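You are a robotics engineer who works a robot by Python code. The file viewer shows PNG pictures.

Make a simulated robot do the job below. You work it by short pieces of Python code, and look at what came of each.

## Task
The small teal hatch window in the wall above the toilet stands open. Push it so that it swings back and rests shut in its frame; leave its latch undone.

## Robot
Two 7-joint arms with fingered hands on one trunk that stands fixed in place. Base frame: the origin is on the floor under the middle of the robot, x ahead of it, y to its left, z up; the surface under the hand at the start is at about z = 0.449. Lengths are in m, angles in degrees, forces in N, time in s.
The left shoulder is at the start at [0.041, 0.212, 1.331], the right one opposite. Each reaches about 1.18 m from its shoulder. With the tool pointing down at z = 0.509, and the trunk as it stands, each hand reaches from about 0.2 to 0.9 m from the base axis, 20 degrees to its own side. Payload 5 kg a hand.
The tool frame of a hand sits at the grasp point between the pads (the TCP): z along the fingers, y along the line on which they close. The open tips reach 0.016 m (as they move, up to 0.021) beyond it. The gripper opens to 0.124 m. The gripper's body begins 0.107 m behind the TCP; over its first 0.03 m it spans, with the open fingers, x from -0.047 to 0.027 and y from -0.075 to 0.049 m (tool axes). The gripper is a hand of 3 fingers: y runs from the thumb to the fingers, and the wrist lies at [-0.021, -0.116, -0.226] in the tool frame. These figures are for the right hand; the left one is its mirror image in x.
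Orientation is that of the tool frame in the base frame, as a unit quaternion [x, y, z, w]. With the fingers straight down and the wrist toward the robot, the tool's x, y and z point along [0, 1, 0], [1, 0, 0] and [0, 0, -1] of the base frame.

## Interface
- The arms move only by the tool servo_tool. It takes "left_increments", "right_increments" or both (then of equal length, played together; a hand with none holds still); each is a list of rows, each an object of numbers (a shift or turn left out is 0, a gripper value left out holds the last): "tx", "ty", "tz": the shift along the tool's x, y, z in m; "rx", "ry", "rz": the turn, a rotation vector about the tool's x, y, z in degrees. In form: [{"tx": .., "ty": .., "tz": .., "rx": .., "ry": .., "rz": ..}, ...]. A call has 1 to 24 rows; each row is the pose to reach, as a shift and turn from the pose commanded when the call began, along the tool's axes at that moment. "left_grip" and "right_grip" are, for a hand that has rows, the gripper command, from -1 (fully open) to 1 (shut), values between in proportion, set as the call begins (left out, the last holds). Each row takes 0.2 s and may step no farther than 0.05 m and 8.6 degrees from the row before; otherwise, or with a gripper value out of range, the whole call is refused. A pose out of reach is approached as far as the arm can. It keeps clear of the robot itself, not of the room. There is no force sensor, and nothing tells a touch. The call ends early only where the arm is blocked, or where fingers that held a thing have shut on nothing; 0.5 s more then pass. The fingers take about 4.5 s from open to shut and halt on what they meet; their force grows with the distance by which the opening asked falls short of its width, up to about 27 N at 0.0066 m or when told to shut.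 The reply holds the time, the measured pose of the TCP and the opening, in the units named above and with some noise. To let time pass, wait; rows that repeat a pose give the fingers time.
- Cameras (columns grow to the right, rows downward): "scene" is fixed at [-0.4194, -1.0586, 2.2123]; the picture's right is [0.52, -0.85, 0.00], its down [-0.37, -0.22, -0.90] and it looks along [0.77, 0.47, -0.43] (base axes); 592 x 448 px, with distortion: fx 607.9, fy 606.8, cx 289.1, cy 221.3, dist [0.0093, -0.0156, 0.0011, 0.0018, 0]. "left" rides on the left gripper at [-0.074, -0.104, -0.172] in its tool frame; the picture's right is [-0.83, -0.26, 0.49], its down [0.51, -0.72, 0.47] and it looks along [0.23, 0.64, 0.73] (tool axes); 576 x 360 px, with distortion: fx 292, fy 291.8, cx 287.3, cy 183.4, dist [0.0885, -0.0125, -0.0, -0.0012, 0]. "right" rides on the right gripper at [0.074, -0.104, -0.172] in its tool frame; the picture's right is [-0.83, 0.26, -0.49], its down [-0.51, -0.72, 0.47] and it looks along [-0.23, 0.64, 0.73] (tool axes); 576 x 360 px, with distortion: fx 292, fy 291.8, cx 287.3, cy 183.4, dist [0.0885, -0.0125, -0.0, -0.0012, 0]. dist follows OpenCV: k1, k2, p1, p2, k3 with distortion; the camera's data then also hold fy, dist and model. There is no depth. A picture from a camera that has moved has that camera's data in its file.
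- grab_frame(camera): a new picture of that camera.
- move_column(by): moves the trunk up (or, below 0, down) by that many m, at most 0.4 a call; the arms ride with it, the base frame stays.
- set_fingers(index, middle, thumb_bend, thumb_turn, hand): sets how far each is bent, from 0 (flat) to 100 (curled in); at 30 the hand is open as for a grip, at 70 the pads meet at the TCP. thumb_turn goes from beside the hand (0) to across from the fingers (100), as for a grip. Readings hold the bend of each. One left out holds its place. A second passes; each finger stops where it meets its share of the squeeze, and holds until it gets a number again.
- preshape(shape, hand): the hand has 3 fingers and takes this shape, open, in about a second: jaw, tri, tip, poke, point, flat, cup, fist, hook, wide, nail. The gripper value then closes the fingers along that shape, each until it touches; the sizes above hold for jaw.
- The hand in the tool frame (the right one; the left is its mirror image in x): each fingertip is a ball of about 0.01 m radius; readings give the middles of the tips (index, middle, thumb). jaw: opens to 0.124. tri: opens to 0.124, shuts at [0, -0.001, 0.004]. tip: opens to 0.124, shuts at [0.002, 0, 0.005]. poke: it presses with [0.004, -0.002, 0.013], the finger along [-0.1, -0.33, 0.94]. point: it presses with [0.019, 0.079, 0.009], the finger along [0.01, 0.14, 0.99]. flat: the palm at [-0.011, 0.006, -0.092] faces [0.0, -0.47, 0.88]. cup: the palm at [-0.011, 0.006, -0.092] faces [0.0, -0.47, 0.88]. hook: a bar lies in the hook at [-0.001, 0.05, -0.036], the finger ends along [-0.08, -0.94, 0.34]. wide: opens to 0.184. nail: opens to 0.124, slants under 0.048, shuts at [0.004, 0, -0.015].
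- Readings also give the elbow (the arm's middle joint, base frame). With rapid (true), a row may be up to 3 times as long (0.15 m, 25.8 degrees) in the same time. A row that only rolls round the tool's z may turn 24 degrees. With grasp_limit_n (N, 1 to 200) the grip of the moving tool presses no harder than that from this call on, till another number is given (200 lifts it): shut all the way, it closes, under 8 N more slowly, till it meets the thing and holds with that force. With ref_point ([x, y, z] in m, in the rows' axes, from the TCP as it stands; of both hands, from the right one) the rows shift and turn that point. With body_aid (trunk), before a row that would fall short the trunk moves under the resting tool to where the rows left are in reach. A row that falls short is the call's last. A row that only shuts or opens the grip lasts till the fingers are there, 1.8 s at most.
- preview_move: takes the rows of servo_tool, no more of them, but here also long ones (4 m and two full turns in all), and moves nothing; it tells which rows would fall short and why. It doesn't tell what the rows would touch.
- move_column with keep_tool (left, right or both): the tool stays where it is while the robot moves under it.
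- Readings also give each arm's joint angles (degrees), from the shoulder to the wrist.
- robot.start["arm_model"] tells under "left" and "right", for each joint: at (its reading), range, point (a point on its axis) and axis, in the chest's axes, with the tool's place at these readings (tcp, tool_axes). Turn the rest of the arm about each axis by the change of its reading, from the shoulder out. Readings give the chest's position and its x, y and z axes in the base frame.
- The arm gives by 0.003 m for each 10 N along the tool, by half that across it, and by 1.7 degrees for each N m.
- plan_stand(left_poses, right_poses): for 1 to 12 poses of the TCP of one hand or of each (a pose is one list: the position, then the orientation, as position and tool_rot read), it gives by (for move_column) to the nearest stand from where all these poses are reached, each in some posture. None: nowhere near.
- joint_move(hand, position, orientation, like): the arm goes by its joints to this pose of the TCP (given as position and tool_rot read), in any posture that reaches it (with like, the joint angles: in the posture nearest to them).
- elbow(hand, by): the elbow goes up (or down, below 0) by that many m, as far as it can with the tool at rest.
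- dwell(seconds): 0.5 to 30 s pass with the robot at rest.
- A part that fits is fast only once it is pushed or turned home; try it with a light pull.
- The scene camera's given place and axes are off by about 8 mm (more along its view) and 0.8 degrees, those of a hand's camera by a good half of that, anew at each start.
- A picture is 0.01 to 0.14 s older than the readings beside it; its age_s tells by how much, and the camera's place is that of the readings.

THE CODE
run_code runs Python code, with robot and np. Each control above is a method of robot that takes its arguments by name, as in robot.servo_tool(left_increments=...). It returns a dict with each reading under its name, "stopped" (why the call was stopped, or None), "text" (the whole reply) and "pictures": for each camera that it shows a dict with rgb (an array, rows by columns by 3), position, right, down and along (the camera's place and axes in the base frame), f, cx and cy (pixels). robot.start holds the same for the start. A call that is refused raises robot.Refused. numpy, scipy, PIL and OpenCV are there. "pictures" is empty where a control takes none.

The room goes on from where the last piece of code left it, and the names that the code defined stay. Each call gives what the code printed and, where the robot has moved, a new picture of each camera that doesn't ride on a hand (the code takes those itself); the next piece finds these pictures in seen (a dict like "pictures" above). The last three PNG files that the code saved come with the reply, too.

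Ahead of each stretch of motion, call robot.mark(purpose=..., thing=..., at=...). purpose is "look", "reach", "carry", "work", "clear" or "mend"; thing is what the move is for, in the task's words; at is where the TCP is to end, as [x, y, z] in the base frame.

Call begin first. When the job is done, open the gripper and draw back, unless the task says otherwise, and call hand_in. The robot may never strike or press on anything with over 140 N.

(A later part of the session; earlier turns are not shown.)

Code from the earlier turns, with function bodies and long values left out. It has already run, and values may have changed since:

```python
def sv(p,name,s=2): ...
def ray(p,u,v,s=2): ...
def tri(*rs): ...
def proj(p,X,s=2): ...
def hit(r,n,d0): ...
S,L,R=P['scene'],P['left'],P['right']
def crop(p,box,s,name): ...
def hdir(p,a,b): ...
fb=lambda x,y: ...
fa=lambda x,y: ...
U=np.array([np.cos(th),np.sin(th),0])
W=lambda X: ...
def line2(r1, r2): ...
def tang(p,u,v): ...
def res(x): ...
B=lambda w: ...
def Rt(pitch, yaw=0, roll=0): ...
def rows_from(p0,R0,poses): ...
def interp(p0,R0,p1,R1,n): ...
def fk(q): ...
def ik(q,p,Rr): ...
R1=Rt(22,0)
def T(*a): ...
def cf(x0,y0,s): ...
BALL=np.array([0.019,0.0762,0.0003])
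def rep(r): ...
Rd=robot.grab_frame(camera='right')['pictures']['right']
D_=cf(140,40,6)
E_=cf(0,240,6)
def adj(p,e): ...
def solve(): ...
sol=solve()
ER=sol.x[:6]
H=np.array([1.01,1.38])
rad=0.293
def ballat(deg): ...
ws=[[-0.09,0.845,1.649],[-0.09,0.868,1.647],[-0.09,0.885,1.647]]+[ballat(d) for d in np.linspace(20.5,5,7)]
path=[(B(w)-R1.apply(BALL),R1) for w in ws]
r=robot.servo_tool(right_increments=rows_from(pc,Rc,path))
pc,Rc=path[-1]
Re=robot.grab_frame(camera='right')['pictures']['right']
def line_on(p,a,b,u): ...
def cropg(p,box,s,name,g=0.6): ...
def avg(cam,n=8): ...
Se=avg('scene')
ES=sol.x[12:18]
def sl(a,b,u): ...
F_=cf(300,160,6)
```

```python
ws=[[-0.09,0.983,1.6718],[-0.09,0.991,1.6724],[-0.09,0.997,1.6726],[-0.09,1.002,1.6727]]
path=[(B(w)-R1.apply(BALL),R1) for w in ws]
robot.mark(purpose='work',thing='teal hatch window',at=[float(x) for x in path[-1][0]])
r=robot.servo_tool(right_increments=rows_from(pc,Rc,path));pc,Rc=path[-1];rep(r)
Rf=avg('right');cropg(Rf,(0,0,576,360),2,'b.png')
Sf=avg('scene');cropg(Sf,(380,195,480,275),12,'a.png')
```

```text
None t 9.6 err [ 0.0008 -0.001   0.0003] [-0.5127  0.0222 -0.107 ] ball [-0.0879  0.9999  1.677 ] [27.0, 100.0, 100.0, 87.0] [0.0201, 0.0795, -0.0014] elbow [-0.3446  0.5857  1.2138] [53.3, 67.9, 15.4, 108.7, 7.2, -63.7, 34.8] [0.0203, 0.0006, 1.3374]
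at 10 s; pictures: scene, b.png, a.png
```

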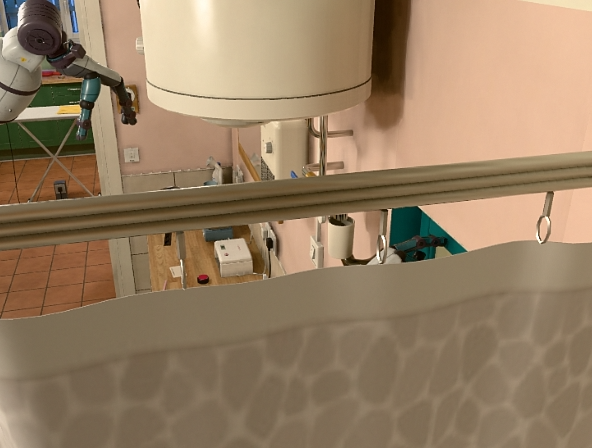

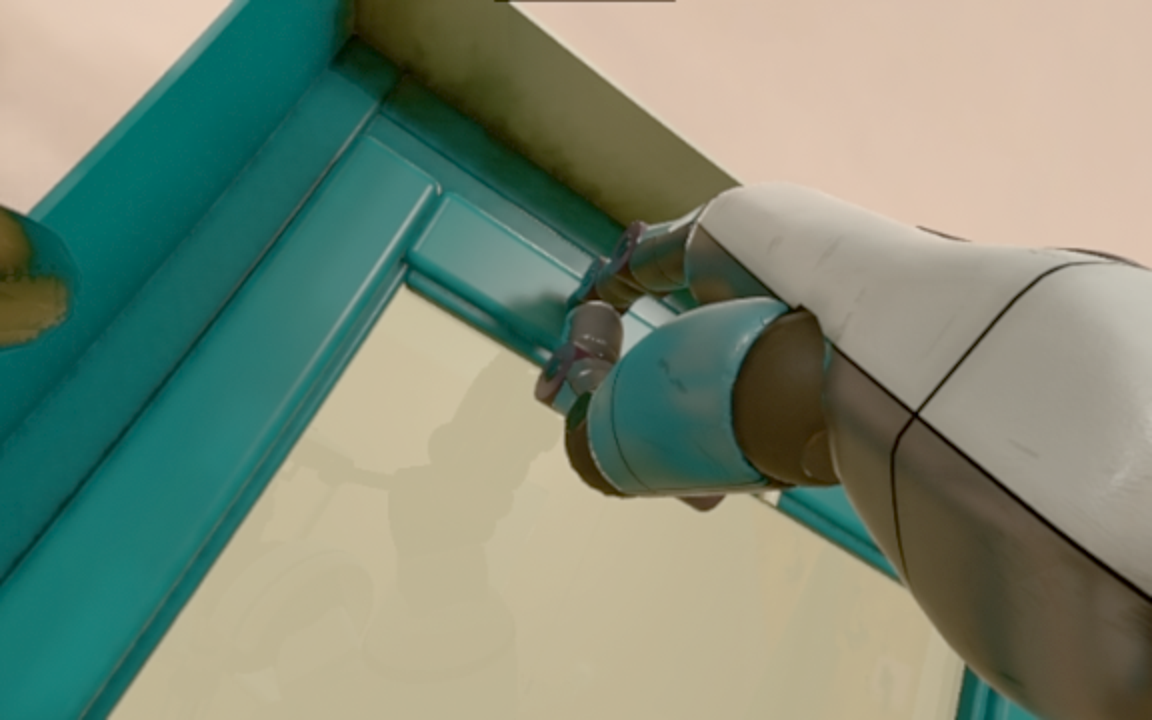

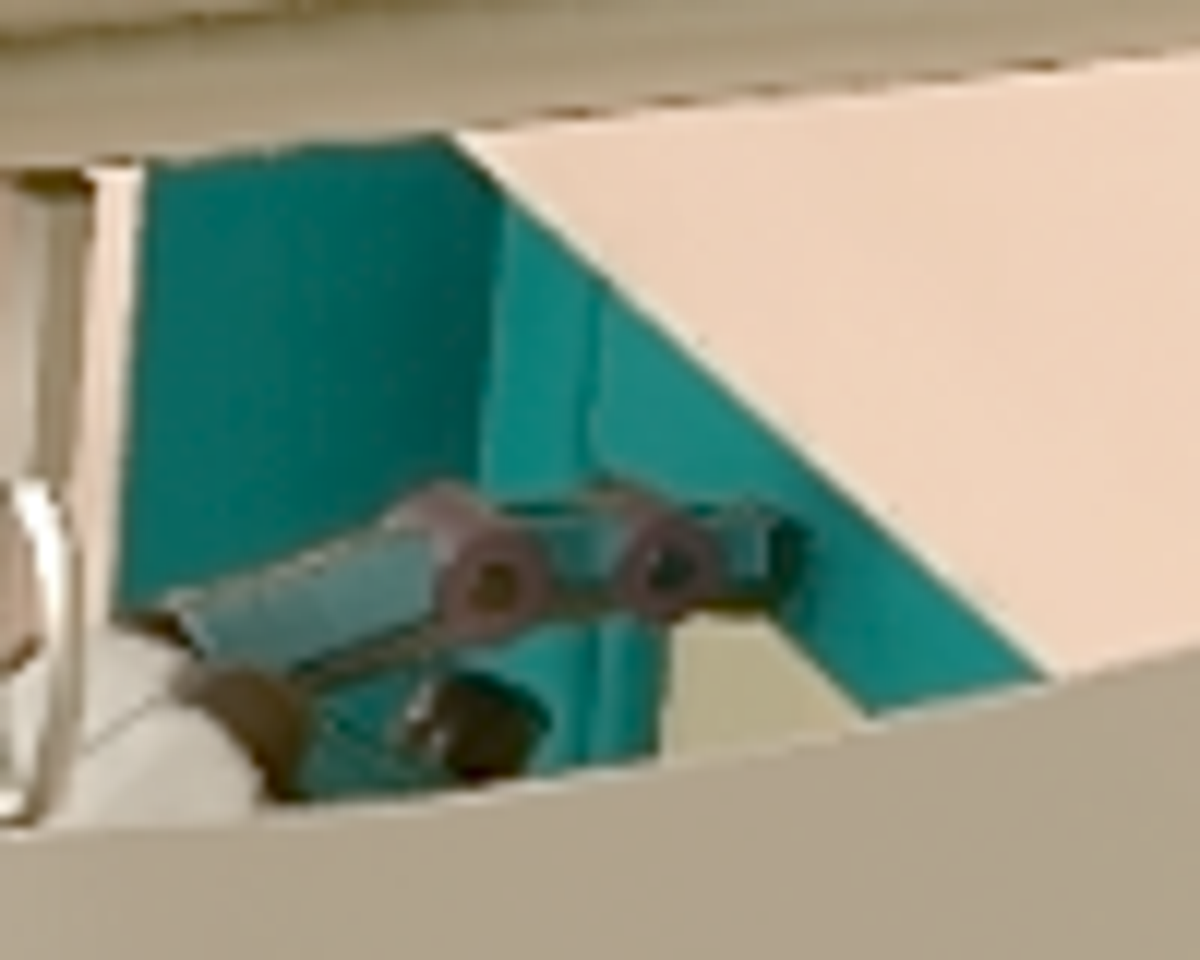

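```python
ws=[[-0.09,1.005,1.6727],[-0.09,1.008,1.6727]]
path=[(B(w)-R1.apply(BALL),R1) for w in ws]
robot.mark(purpose='work',thing='teal hatch window',at=[float(x) for x in path[-1][0]])
r=robot.servo_tool(right_increments=rows_from(pc,Rc,path));pc,Rc=path[-1];rep(r)
Rg=avg('right');cropg(Rg,(0,0,576,360),2,'b.png')
Sg=avg('scene');cropg(Sg,(380,195,480,275),12,'a.png')
for p in (Sf,Sg): print(p['rgb'][215:230,417:434,1].mean(0).round())
```

```text
None t 10.3 err [ 0.0007 -0.0029  0.003 ] [-0.6713  0.1574 -0.1964] ball [-0.0889  1.0035  1.6772] [28.0, 100.0, 100.0, 87.0] [0.0191, 0.077, -0.0008] elbow [-0.3437  0.5889  1.2109] [53.9, 67.9, 14.7, 107.9, 7.0, -62.9, 34.9] [0.0219, 0.0011, 1.337]
[ 37.  37.  36.  45.  72.  79.  79.  80.  80.  80.  83.  84.  87. 100.
 110. 116. 125.]
[ 41.  40.  38.  37.  40.  64.  80.  81.  81.  81.  85.  92.  97.  94.
 103. 116. 125.]
at 10 s; pictures: scene, b.png, a.png
```

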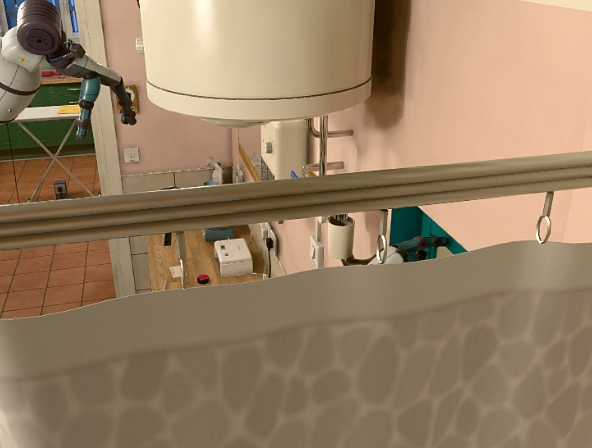

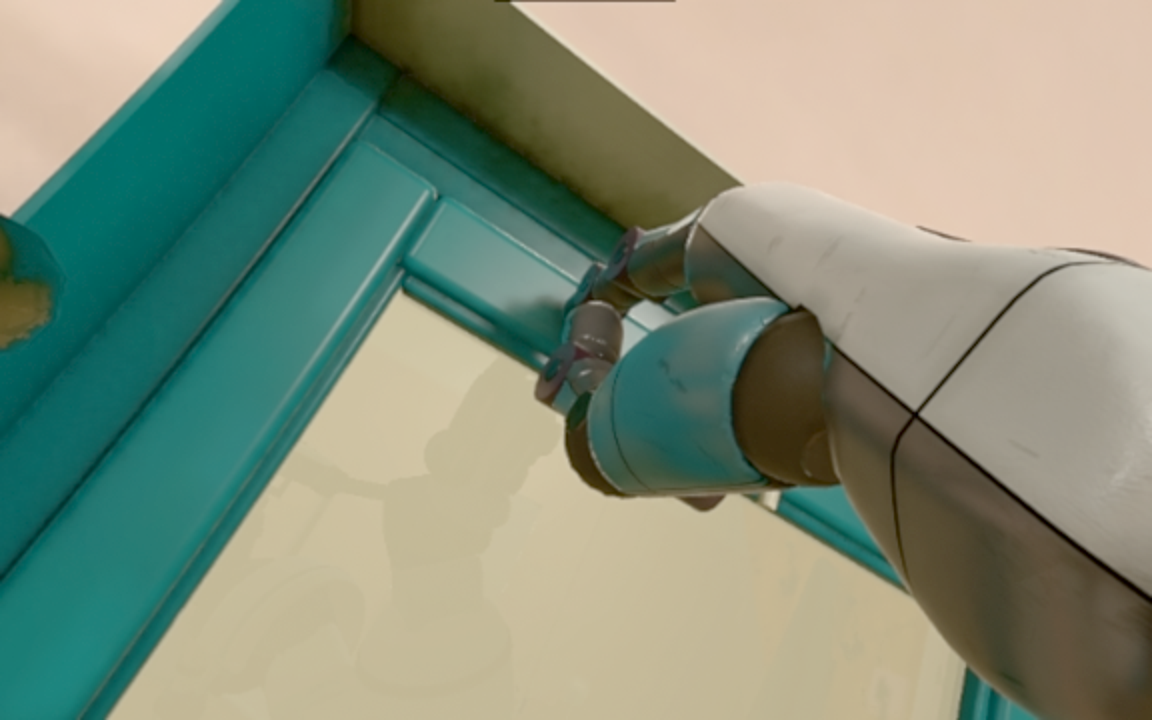

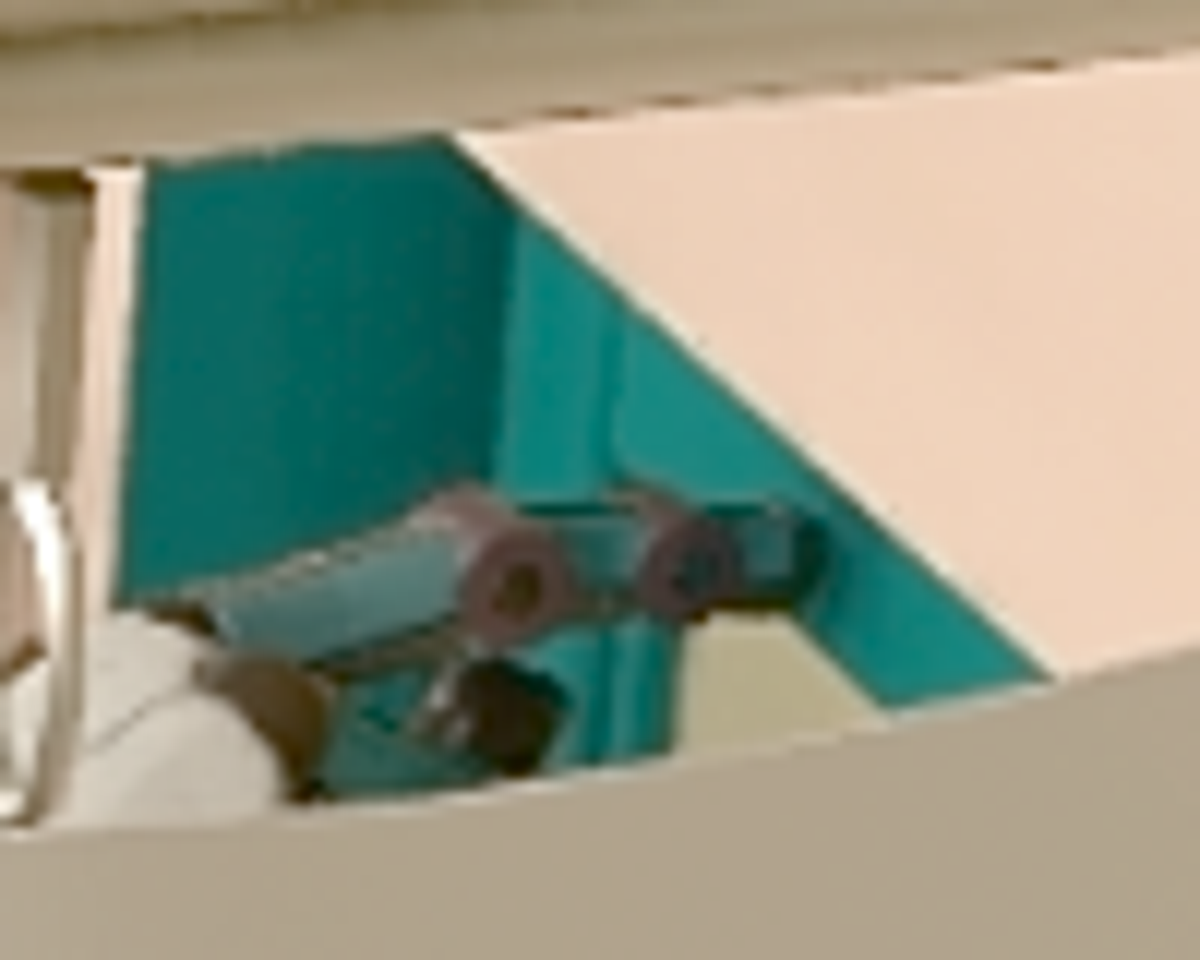

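```python
ws=[[-0.09,1.010,1.6727],[-0.09,1.012,1.6727]]
path=[(B(w)-R1.apply(BALL),R1) for w in ws]
robot.mark(purpose='work',thing='teal hatch window',at=[float(x) for x in path[-1][0]])
r=robot.servo_tool(right_increments=rows_from(pc,Rc,path));pc,Rc=path[-1];rep(r)
Rh=avg('right');cropg(Rh,(0,0,576,360),2,'b.png')
Sh=avg('scene');cropg(Sh,(380,195,480,275),12,'a.png')
for p in (Sf,Sg,Sh): print(p['rgb'][215:230,417:434,1].mean(0).round())
```

```text
None t 11.2 err [ 0.     -0.006   0.0035] [-1.3688  0.3735 -0.2624] ball [-0.0897  1.0034  1.677 ] [29.0, 100.0, 100.0, 87.0] [0.0189, 0.0761, -0.0004] elbow [-0.3449  0.59    1.2114] [53.6, 67.7, 15.0, 107.6, 6.6, -61.9, 34.9] [0.0193, 0.0025, 1.3379]
[ 37.  37.  36.  45.  72.  79.  79.  80.  80.  80.  83.  84.  87. 100.
 110. 116. 125.]
[ 41.  40.  38.  37.  40.  64.  80.  81.  81.  81.  85.  92.  97.  94.
 103. 116. 125.]
[ 41.  40.  37.  37.  40.  63.  80.  81.  81.  81.  85.  91.  97.  94.
 103. 116. 124.]
at 11 s; pictures: scene, b.png, a.png
```

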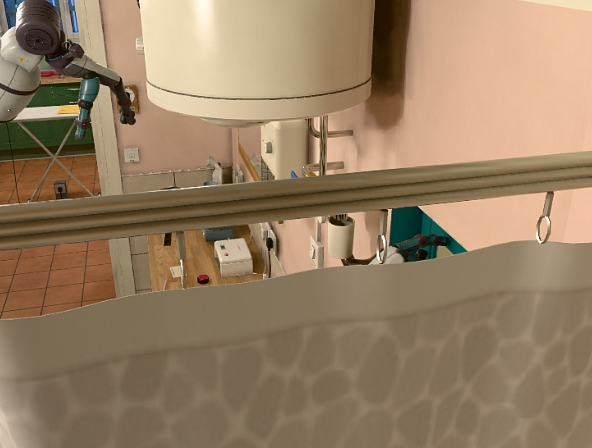

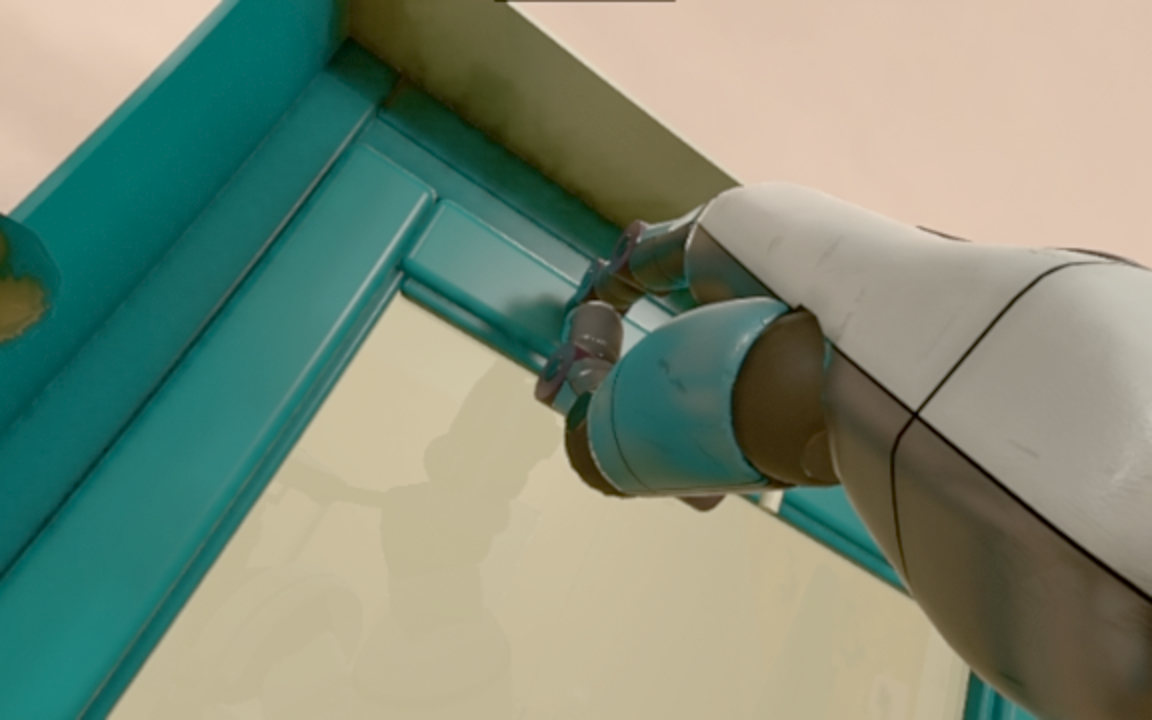

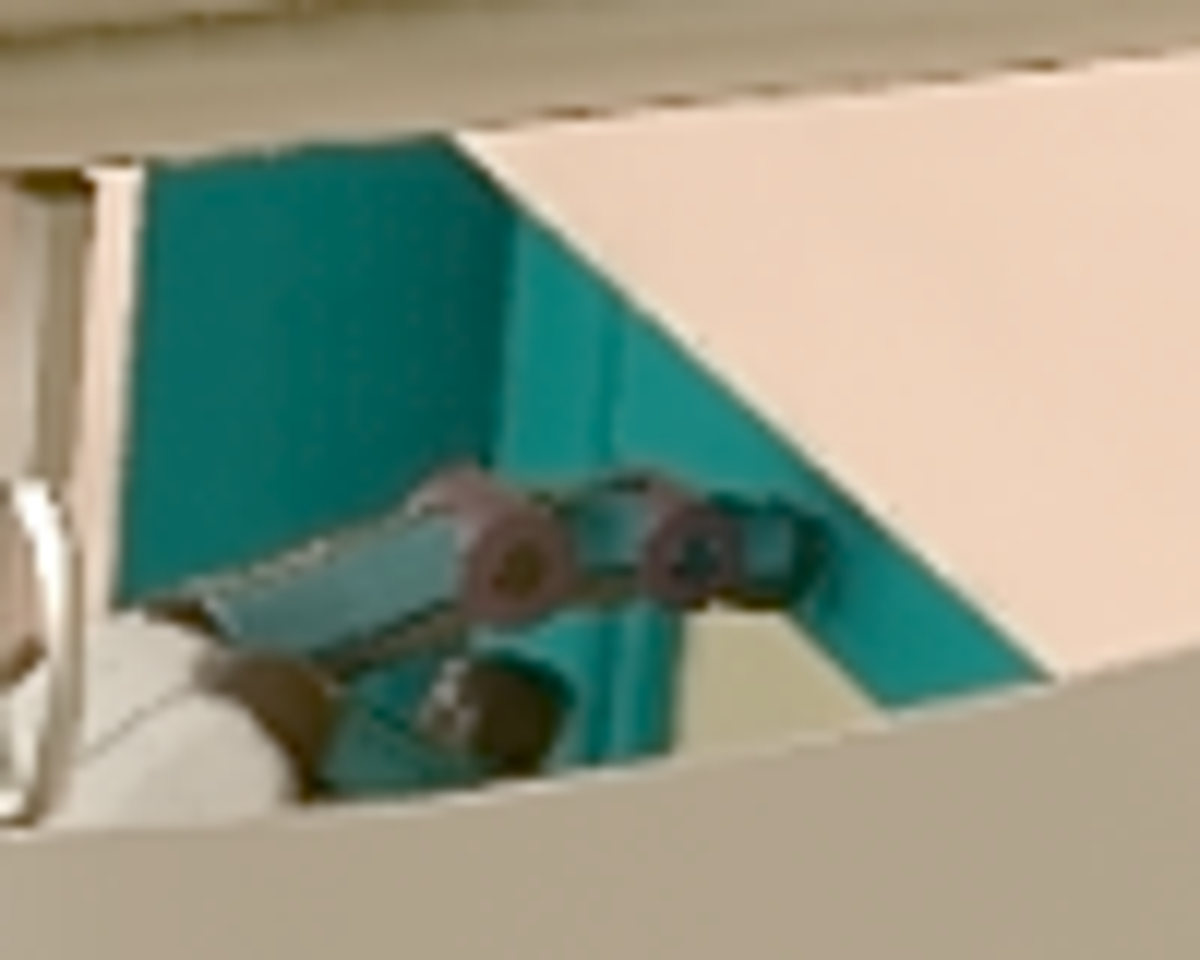

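```python
ws=[[-0.09,n,1.6727] for n in (1.002,0.985,0.955,0.915,0.87,0.83,0.81)]
path=[(B(w)-R1.apply(BALL),R1) for w in ws]
robot.mark(purpose='clear',thing='teal hatch window',at=[float(x) for x in path[-1][0]])
r=robot.servo_tool(right_increments=rows_from(pc,Rc,path));pc,Rc=path[-1];rep(r)
Ri=avg('right');cropg(Ri,(0,0,576,360),2,'b.png')
Si=avg('scene');cropg(Si,(380,195,480,275),12,'a.png')
for p in (Sh,Si): print(p['rgb'][215:230,417:434,1].mean(0).round())
```

```text
None t 13.7 err [0.0013 0.0015 0.002 ] [ 0.0011 -0.1178 -0.0427] ball [-0.0892  0.8122  1.6771] [28.0, 100.0, 100.0, 87.0] [0.0184, 0.0787, 0.0] elbow [-0.3574  0.5762  1.2045] [48.1, 67.3, 28.0, 133.4, 12.4, -87.6, 32.0] [0.0214, 0.0, 1.3376]
[ 41.  40.  37.  37.  40.  63.  80.  81.  81.  81.  85.  91.  97.  94.
 103. 116. 124.]
[ 41.  40.  37.  37.  41.  64.  81.  83.  82.  82.  86.  92.  98.  94.
 103. 116. 125.]
at 14 s; pictures: scene, b.png, a.png
```

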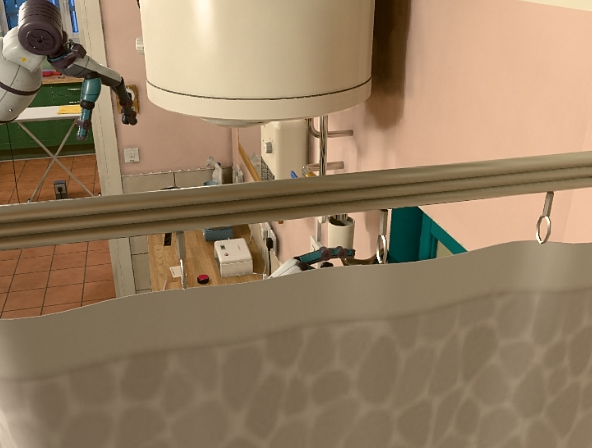

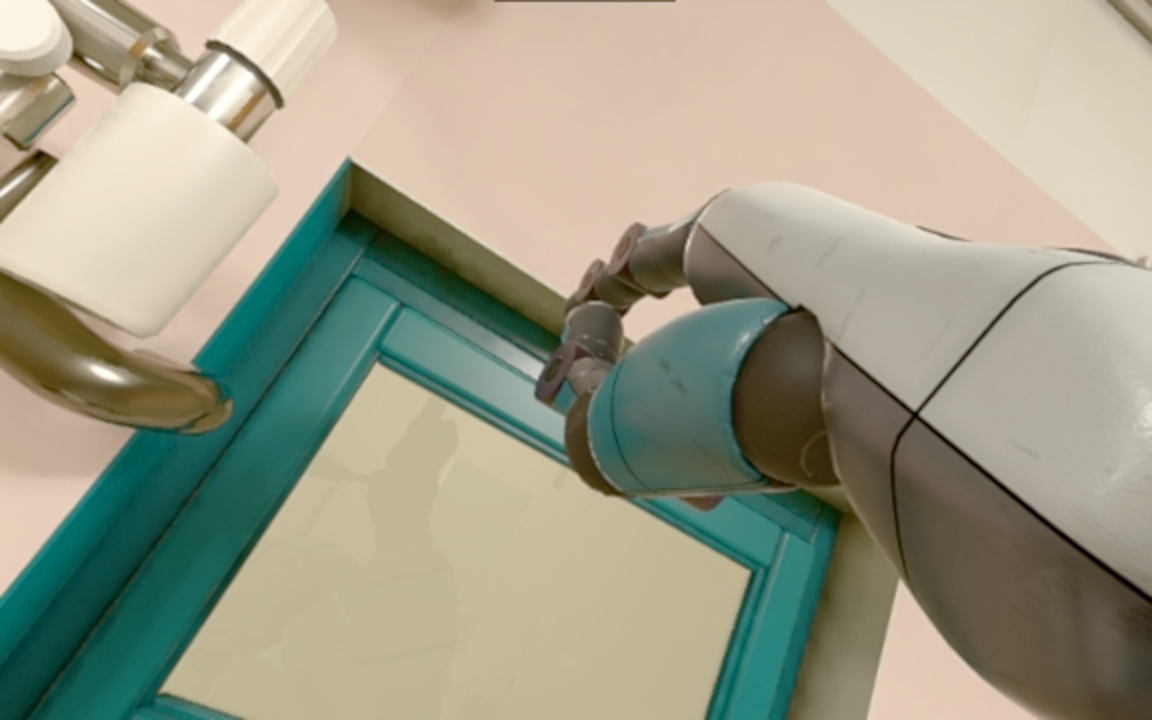

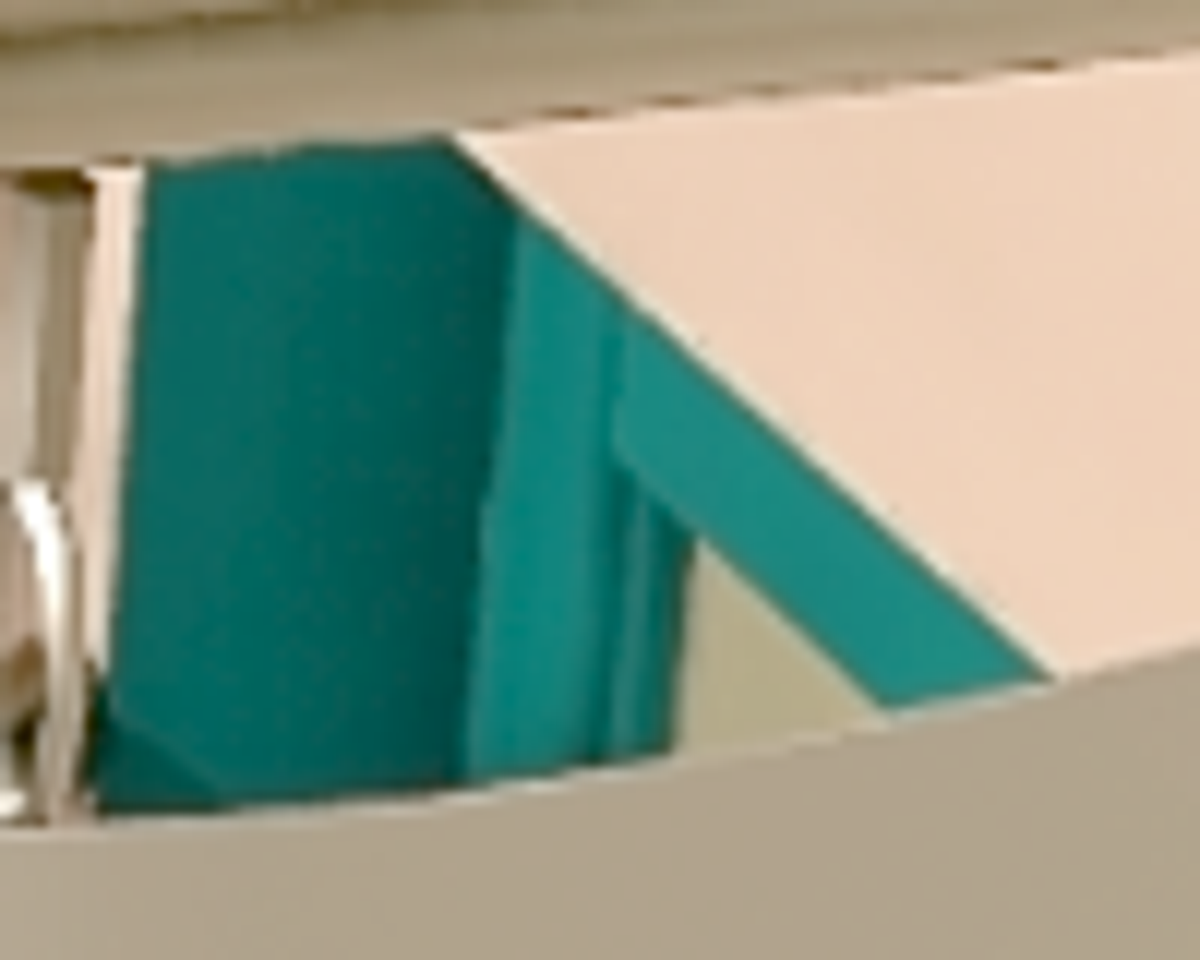

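Request:
hand_in()

```text
Handed in.
```

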